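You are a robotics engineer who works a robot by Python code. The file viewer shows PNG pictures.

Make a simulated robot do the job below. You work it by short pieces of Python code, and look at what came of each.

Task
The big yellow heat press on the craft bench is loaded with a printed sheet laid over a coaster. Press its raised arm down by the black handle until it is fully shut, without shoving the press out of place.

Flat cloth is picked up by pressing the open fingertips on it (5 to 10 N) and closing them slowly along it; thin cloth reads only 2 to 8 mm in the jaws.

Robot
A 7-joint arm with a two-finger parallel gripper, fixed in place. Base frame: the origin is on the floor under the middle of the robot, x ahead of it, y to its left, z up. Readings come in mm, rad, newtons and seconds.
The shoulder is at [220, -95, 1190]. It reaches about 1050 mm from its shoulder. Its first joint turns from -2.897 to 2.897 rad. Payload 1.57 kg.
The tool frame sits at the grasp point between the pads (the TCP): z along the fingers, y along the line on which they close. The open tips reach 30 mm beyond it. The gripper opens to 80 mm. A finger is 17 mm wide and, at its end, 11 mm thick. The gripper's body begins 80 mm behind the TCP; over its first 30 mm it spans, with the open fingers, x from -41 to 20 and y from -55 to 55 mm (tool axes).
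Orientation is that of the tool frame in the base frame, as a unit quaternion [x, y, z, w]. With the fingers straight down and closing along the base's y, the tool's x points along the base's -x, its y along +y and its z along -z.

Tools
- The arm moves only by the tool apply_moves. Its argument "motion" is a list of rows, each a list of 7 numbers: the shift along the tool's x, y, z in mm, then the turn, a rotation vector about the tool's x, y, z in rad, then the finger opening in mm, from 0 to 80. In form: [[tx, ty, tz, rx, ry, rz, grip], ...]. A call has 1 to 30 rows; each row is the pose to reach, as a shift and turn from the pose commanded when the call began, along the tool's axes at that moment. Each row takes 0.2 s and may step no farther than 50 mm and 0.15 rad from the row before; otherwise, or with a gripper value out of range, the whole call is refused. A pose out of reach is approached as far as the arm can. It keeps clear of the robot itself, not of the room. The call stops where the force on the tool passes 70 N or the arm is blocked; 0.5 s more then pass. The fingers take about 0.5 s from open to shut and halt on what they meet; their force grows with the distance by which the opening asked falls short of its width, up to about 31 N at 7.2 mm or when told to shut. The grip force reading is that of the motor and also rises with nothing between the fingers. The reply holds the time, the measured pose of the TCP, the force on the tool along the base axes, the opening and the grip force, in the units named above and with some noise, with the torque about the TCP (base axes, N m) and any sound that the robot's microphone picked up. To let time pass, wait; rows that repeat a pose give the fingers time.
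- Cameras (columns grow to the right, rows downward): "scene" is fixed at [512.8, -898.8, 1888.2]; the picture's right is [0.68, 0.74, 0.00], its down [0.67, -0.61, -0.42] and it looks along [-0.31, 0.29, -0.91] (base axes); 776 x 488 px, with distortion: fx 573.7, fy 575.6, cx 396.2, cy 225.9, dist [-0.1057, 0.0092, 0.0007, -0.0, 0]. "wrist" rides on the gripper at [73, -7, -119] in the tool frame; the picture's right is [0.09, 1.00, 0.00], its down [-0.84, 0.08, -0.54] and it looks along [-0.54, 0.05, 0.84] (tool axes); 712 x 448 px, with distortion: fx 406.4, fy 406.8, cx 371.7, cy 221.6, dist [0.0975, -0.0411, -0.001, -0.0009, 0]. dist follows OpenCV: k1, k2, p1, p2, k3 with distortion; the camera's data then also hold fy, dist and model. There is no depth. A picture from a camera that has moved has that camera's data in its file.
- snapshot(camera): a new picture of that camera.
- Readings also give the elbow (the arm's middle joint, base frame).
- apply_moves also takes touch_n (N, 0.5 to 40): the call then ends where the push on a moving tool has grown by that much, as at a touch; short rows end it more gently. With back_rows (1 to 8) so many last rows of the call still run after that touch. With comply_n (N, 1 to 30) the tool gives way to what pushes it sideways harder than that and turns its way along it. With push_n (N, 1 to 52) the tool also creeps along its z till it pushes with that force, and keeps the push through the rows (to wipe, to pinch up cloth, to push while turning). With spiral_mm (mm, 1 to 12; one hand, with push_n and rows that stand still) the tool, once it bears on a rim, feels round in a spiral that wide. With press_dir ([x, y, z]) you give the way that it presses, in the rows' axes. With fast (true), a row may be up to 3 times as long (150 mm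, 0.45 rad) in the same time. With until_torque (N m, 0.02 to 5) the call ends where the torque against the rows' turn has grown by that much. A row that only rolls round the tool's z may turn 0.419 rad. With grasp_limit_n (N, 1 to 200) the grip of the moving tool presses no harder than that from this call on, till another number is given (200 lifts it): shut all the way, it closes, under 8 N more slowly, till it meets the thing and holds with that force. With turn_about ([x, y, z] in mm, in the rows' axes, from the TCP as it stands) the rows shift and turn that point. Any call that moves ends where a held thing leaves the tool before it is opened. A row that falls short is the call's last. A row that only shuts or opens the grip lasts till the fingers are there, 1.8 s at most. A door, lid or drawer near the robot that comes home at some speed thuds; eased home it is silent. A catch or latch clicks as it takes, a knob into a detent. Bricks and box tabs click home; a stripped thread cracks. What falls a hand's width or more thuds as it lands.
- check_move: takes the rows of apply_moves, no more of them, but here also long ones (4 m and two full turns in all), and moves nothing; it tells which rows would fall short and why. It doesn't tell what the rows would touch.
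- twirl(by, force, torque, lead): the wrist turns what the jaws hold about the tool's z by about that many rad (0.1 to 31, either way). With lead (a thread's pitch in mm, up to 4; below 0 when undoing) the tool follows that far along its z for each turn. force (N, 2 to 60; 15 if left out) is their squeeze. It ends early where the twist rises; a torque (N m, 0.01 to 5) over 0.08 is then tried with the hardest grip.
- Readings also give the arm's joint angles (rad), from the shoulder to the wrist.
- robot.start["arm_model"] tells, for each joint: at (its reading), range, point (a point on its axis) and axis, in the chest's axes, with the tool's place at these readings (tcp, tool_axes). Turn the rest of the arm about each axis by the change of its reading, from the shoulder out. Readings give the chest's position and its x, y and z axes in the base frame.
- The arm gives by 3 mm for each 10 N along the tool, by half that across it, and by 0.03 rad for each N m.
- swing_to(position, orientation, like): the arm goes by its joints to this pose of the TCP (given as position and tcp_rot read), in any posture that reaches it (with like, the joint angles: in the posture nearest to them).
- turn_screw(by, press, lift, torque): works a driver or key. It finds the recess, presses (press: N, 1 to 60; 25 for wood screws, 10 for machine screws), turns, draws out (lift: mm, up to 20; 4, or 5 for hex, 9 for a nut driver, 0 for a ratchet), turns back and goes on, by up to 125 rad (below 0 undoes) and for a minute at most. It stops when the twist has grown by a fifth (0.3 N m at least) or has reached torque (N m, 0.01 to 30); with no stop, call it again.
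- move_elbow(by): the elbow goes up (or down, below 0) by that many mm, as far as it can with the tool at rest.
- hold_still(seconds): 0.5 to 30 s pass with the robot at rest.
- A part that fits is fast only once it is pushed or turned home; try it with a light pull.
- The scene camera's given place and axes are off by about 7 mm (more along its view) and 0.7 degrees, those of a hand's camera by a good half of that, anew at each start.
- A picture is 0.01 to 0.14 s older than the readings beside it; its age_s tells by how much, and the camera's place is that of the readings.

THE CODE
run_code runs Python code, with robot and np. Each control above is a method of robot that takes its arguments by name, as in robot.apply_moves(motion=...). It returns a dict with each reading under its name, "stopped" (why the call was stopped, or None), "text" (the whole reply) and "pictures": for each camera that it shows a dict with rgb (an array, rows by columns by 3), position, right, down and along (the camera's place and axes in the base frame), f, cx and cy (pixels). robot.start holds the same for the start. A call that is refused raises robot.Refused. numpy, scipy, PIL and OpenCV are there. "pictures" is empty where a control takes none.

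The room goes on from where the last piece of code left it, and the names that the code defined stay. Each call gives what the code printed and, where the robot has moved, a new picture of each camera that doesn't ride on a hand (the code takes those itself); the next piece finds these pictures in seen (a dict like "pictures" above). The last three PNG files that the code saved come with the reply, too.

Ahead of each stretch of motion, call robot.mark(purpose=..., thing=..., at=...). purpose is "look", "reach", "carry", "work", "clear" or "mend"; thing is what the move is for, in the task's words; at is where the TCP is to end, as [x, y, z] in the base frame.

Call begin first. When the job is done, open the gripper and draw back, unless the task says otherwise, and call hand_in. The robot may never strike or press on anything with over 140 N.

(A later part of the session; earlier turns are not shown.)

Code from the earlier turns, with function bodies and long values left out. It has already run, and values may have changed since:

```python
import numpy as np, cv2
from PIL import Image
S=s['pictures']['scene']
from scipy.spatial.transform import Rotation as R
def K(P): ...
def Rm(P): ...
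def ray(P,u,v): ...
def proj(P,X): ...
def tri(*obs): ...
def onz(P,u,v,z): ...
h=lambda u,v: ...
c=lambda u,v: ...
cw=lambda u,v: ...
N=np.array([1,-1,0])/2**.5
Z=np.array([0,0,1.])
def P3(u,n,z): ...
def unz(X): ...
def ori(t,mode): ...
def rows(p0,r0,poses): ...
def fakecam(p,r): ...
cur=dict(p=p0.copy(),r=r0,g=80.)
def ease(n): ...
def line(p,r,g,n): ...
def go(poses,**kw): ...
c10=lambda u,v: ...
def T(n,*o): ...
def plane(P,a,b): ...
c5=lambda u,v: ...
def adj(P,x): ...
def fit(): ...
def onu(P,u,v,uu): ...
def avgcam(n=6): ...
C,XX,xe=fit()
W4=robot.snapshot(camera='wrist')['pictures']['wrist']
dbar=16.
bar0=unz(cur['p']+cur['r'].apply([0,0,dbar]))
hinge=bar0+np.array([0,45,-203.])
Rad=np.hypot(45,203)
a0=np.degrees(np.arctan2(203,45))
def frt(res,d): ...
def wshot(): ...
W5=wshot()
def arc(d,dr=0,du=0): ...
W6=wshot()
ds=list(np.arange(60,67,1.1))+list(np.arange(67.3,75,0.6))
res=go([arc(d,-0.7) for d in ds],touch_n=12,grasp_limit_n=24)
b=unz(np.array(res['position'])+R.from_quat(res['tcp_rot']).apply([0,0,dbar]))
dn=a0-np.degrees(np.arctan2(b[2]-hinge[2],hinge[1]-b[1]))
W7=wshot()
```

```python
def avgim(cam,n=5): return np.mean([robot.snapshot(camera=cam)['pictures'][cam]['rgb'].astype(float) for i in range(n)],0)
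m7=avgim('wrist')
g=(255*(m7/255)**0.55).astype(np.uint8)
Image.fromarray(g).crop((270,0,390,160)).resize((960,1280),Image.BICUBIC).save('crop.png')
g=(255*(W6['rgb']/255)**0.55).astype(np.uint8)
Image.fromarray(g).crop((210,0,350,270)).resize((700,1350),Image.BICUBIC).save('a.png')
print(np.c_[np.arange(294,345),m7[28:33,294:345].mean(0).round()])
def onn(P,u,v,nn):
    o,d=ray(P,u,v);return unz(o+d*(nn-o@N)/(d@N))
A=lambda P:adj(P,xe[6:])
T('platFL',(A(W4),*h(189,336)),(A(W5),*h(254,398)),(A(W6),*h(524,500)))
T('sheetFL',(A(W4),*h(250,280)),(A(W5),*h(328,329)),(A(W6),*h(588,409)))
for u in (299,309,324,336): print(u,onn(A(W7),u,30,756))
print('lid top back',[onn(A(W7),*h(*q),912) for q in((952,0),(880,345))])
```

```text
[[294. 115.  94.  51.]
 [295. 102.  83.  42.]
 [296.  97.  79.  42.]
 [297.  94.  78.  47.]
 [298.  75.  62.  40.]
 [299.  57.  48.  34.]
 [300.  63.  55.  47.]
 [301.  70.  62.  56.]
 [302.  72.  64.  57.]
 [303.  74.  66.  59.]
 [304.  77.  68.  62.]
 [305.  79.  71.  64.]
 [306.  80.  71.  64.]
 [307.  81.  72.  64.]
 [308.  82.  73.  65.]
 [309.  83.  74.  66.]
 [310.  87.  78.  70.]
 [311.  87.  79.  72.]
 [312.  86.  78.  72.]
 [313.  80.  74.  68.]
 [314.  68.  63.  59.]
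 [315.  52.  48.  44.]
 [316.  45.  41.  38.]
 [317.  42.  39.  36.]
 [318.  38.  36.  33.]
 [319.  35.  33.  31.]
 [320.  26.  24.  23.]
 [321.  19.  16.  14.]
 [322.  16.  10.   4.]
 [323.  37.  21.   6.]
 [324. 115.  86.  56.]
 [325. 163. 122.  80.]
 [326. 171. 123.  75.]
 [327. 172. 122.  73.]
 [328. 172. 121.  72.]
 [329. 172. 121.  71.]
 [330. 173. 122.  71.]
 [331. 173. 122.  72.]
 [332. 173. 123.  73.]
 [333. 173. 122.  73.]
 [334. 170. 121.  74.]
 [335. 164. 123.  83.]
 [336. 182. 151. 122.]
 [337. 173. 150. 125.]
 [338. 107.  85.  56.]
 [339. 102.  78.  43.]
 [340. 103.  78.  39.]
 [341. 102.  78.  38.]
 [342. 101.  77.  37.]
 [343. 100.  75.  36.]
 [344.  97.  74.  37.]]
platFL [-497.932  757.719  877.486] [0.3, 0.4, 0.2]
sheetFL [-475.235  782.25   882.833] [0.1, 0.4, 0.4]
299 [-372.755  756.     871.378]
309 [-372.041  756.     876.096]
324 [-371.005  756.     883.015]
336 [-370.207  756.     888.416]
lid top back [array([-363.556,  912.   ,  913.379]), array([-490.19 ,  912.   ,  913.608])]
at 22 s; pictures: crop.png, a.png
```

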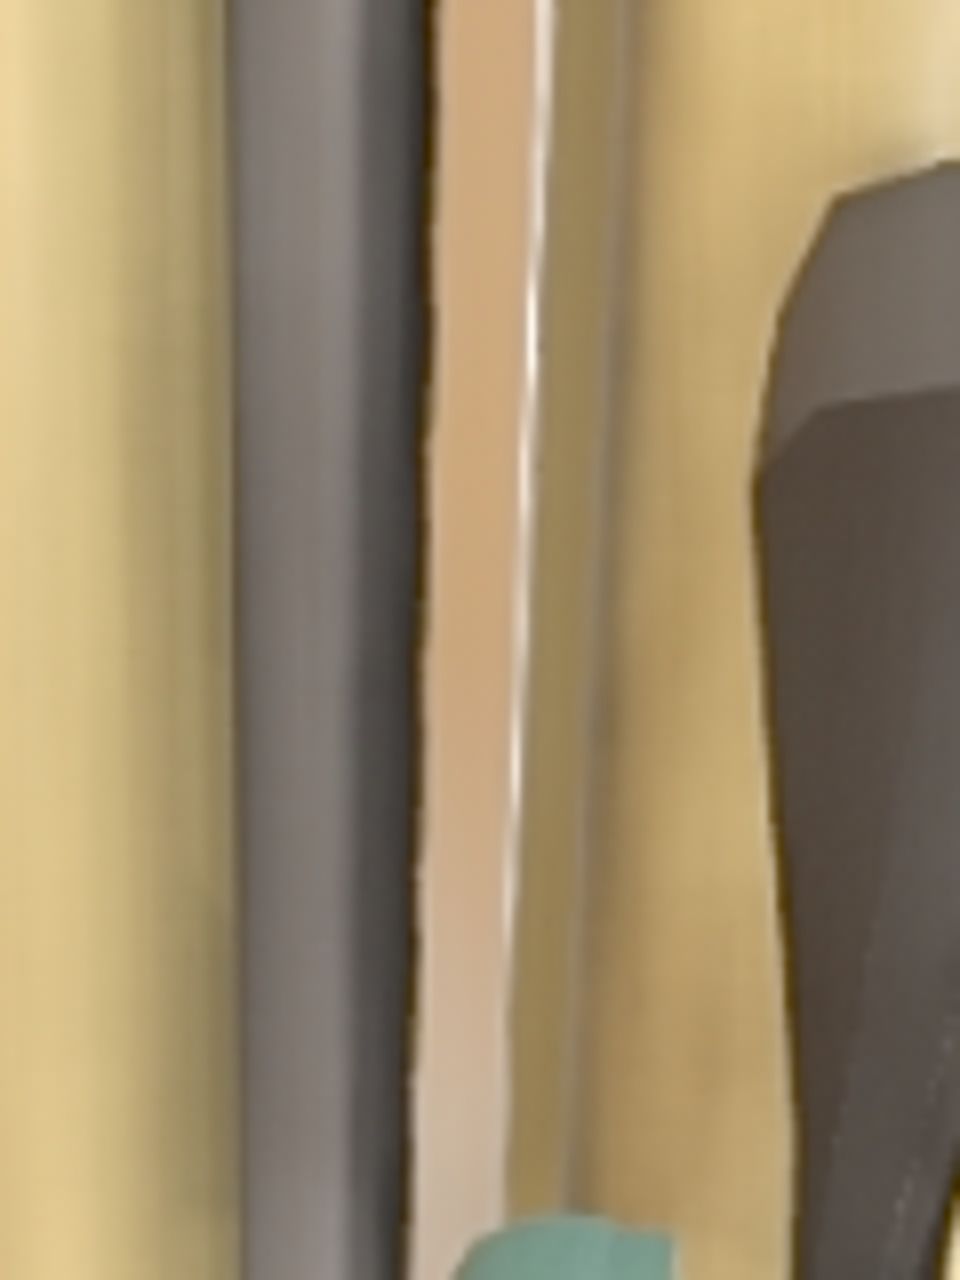

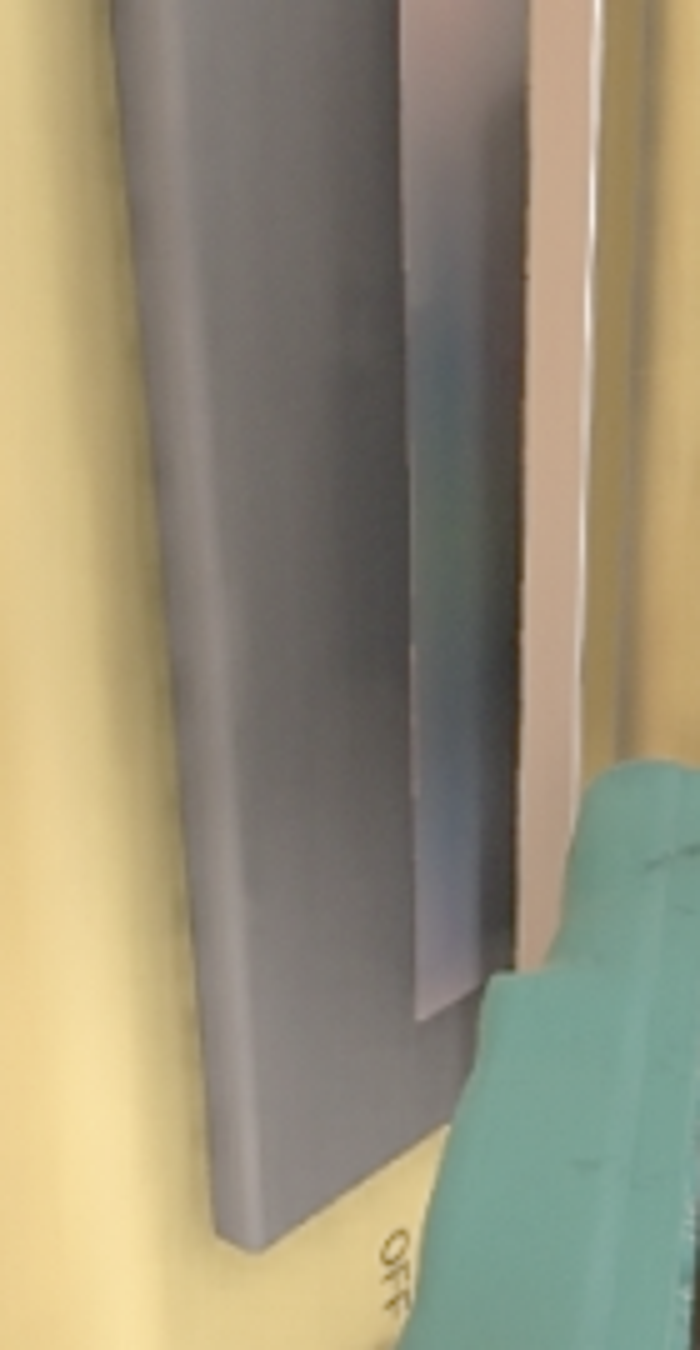

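```python
zt=cur['r'].apply([0,0,1]);a=cur['p'].copy();e=a-125*zt+45*Z;b=a-85*zt;r=cur['r']
robot.mark(purpose='clear',thing='black handle of the heat press',at=list(map(float,e)))
ps=[(a,r,42)]+[((1-s)**2*a+2*s*(1-s)*b+s*s*e,r,42+38*s) for s in ease(10)]
res=go(ps)
W8=wshot()
S2=robot.snapshot(camera='scene')['pictures']['scene']
Image.fromarray(np.hstack([S['rgb'][260:440,200:400],S2['rgb'][260:440,200:400]])).resize((1600,720),Image.LANCZOS).save('crop.png')
```

```text
clock: 25.6
position: [125.6, -713.3, 1021.6]
tcp_rot: [0.77, 0.317, 0.211, 0.513]
wrist_force: [0.6, -0.1, 0.6]
torque: [-0.02, 0.03, 0.01]
finger_gap: 78.8
finger_force: 0.1
joint angles: [2.452, 0.913, 0.522, 1.939, 1.293, 0.86, -1.419]
elbow: [-49.6, -344.6, 1428.4]
joints allow a turn about the tool's z of: [4.538, -2.618]
chest position: [220.1, -1.6, 1189.4]
chest axes: [[1.0, 0.0, -0.0003], [0.0, 1.0, 0.0016], [0.0003, -0.0016, 1.0]]
stopped None unz [-415.567  593.192 1021.6  ] F unz [0.354 0.495 0.6  ]
at 26 s; pictures: scene, w.png, crop.png
```

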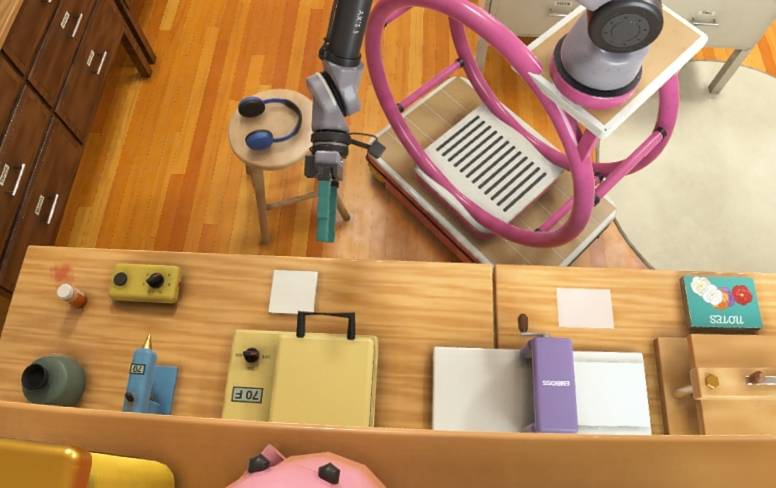

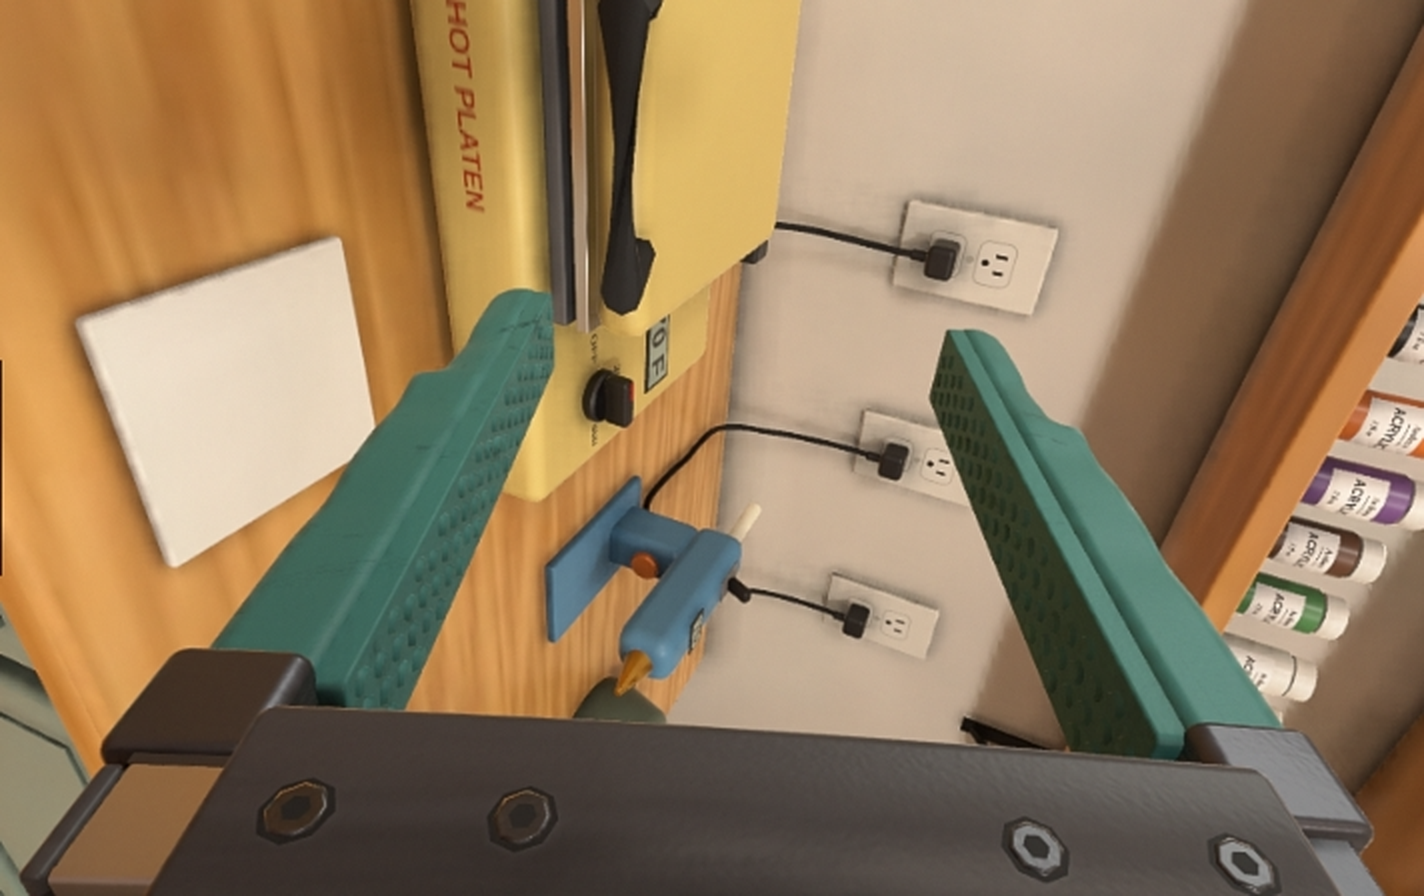

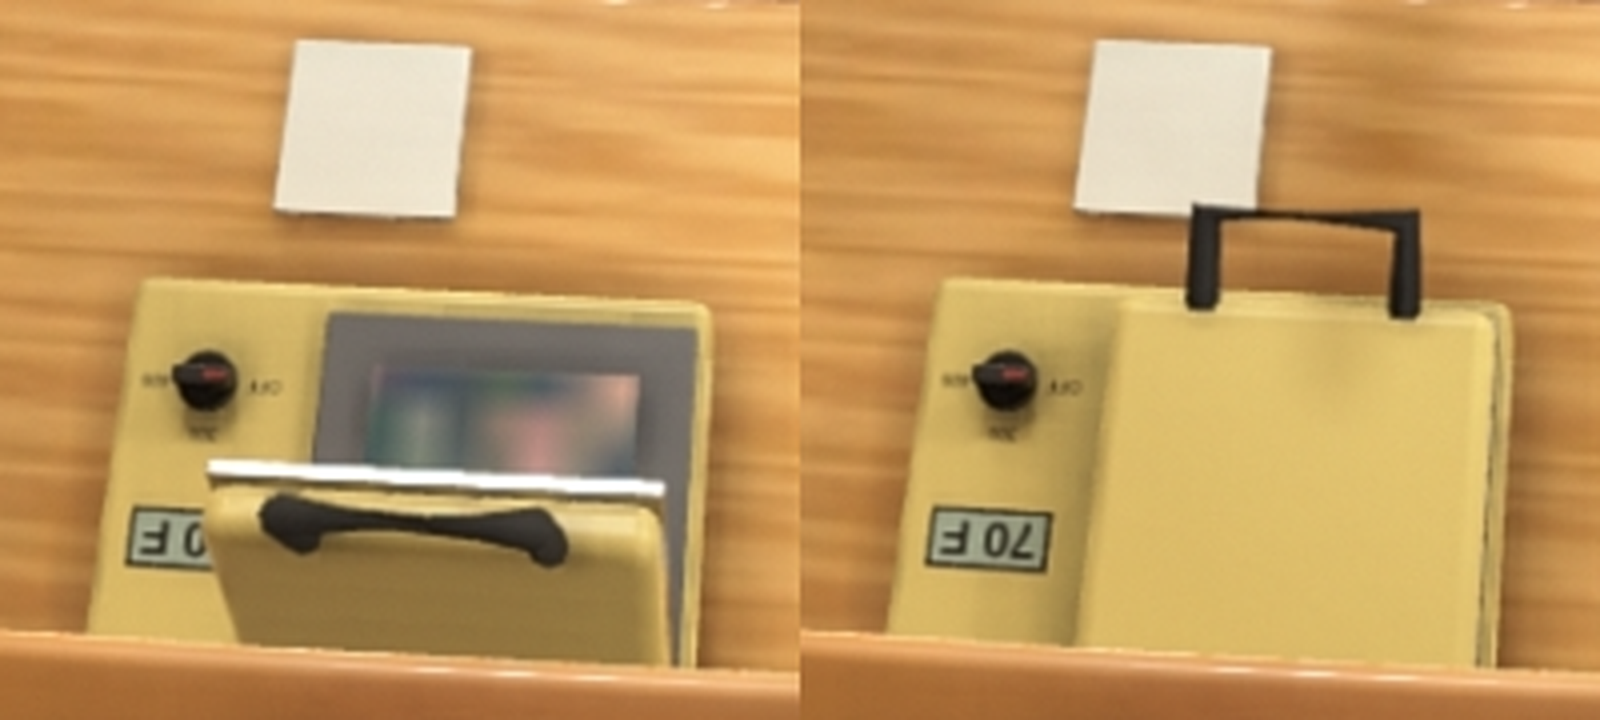

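```python
import time; time.sleep(2)
m8=avgim('wrist')
print(np.c_[np.arange(268,298),m8[58:63,268:298].mean(0).round()])
for u in (271,281,282,285,286,292): print(u,onn(A(W8),u,60,756))
Image.fromarray((255*(m8/255)**0.6).astype(np.uint8)).crop((240,0,400,200)).resize((960,1200),Image.BICUBIC).save('crop.png')
```

```text
[[268. 131. 107.  58.]
 [269. 119.  98.  52.]
 [270. 112.  93.  53.]
 [271.  99.  84.  54.]
 [272.  67.  56.  39.]
 [273.  75.  67.  58.]
 [274.  78.  70.  63.]
 [275.  80.  72.  65.]
 [276.  85.  77.  70.]
 [277.  87.  78.  71.]
 [278.  94.  86.  79.]
 [279.  90.  83.  78.]
 [280.  67.  61.  58.]
 [281.  47.  43.  40.]
 [282.  44.  40.  37.]
 [283.  36.  30.  25.]
 [284.  39.  25.  12.]
 [285. 107.  80.  54.]
 [286. 161. 123.  87.]
 [287. 163. 121.  80.]
 [288. 162. 119.  77.]
 [289. 161. 118.  76.]
 [290. 158. 118.  79.]
 [291. 175. 142. 108.]
 [292. 154. 128.  99.]
 [293.  89.  68.  38.]
 [294.  80.  61.  28.]
 [295.  82.  62.  28.]
 [296.  82.  61.  27.]
 [297. 104.  81.  48.]]
271 [-416.681  756.     871.206]
281 [-415.118  756.     880.045]
282 [-414.964  756.     880.92 ]
285 [-414.504  756.     883.535]
286 [-414.351  756.     884.404]
292 [-413.443  756.     889.583]
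at 26 s; pictures: crop.png
```

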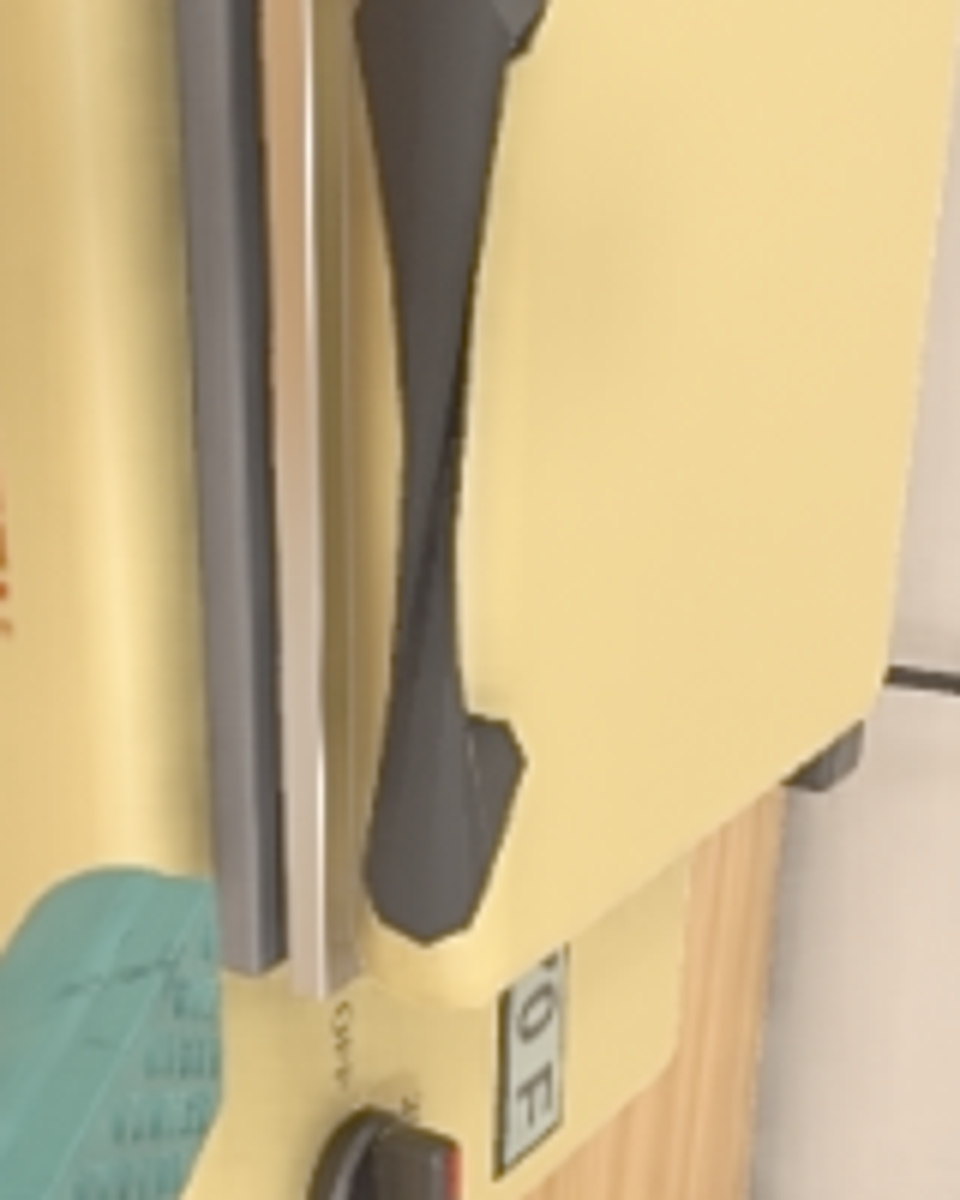

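Request:
hand_in()

```text
Handed in.
```

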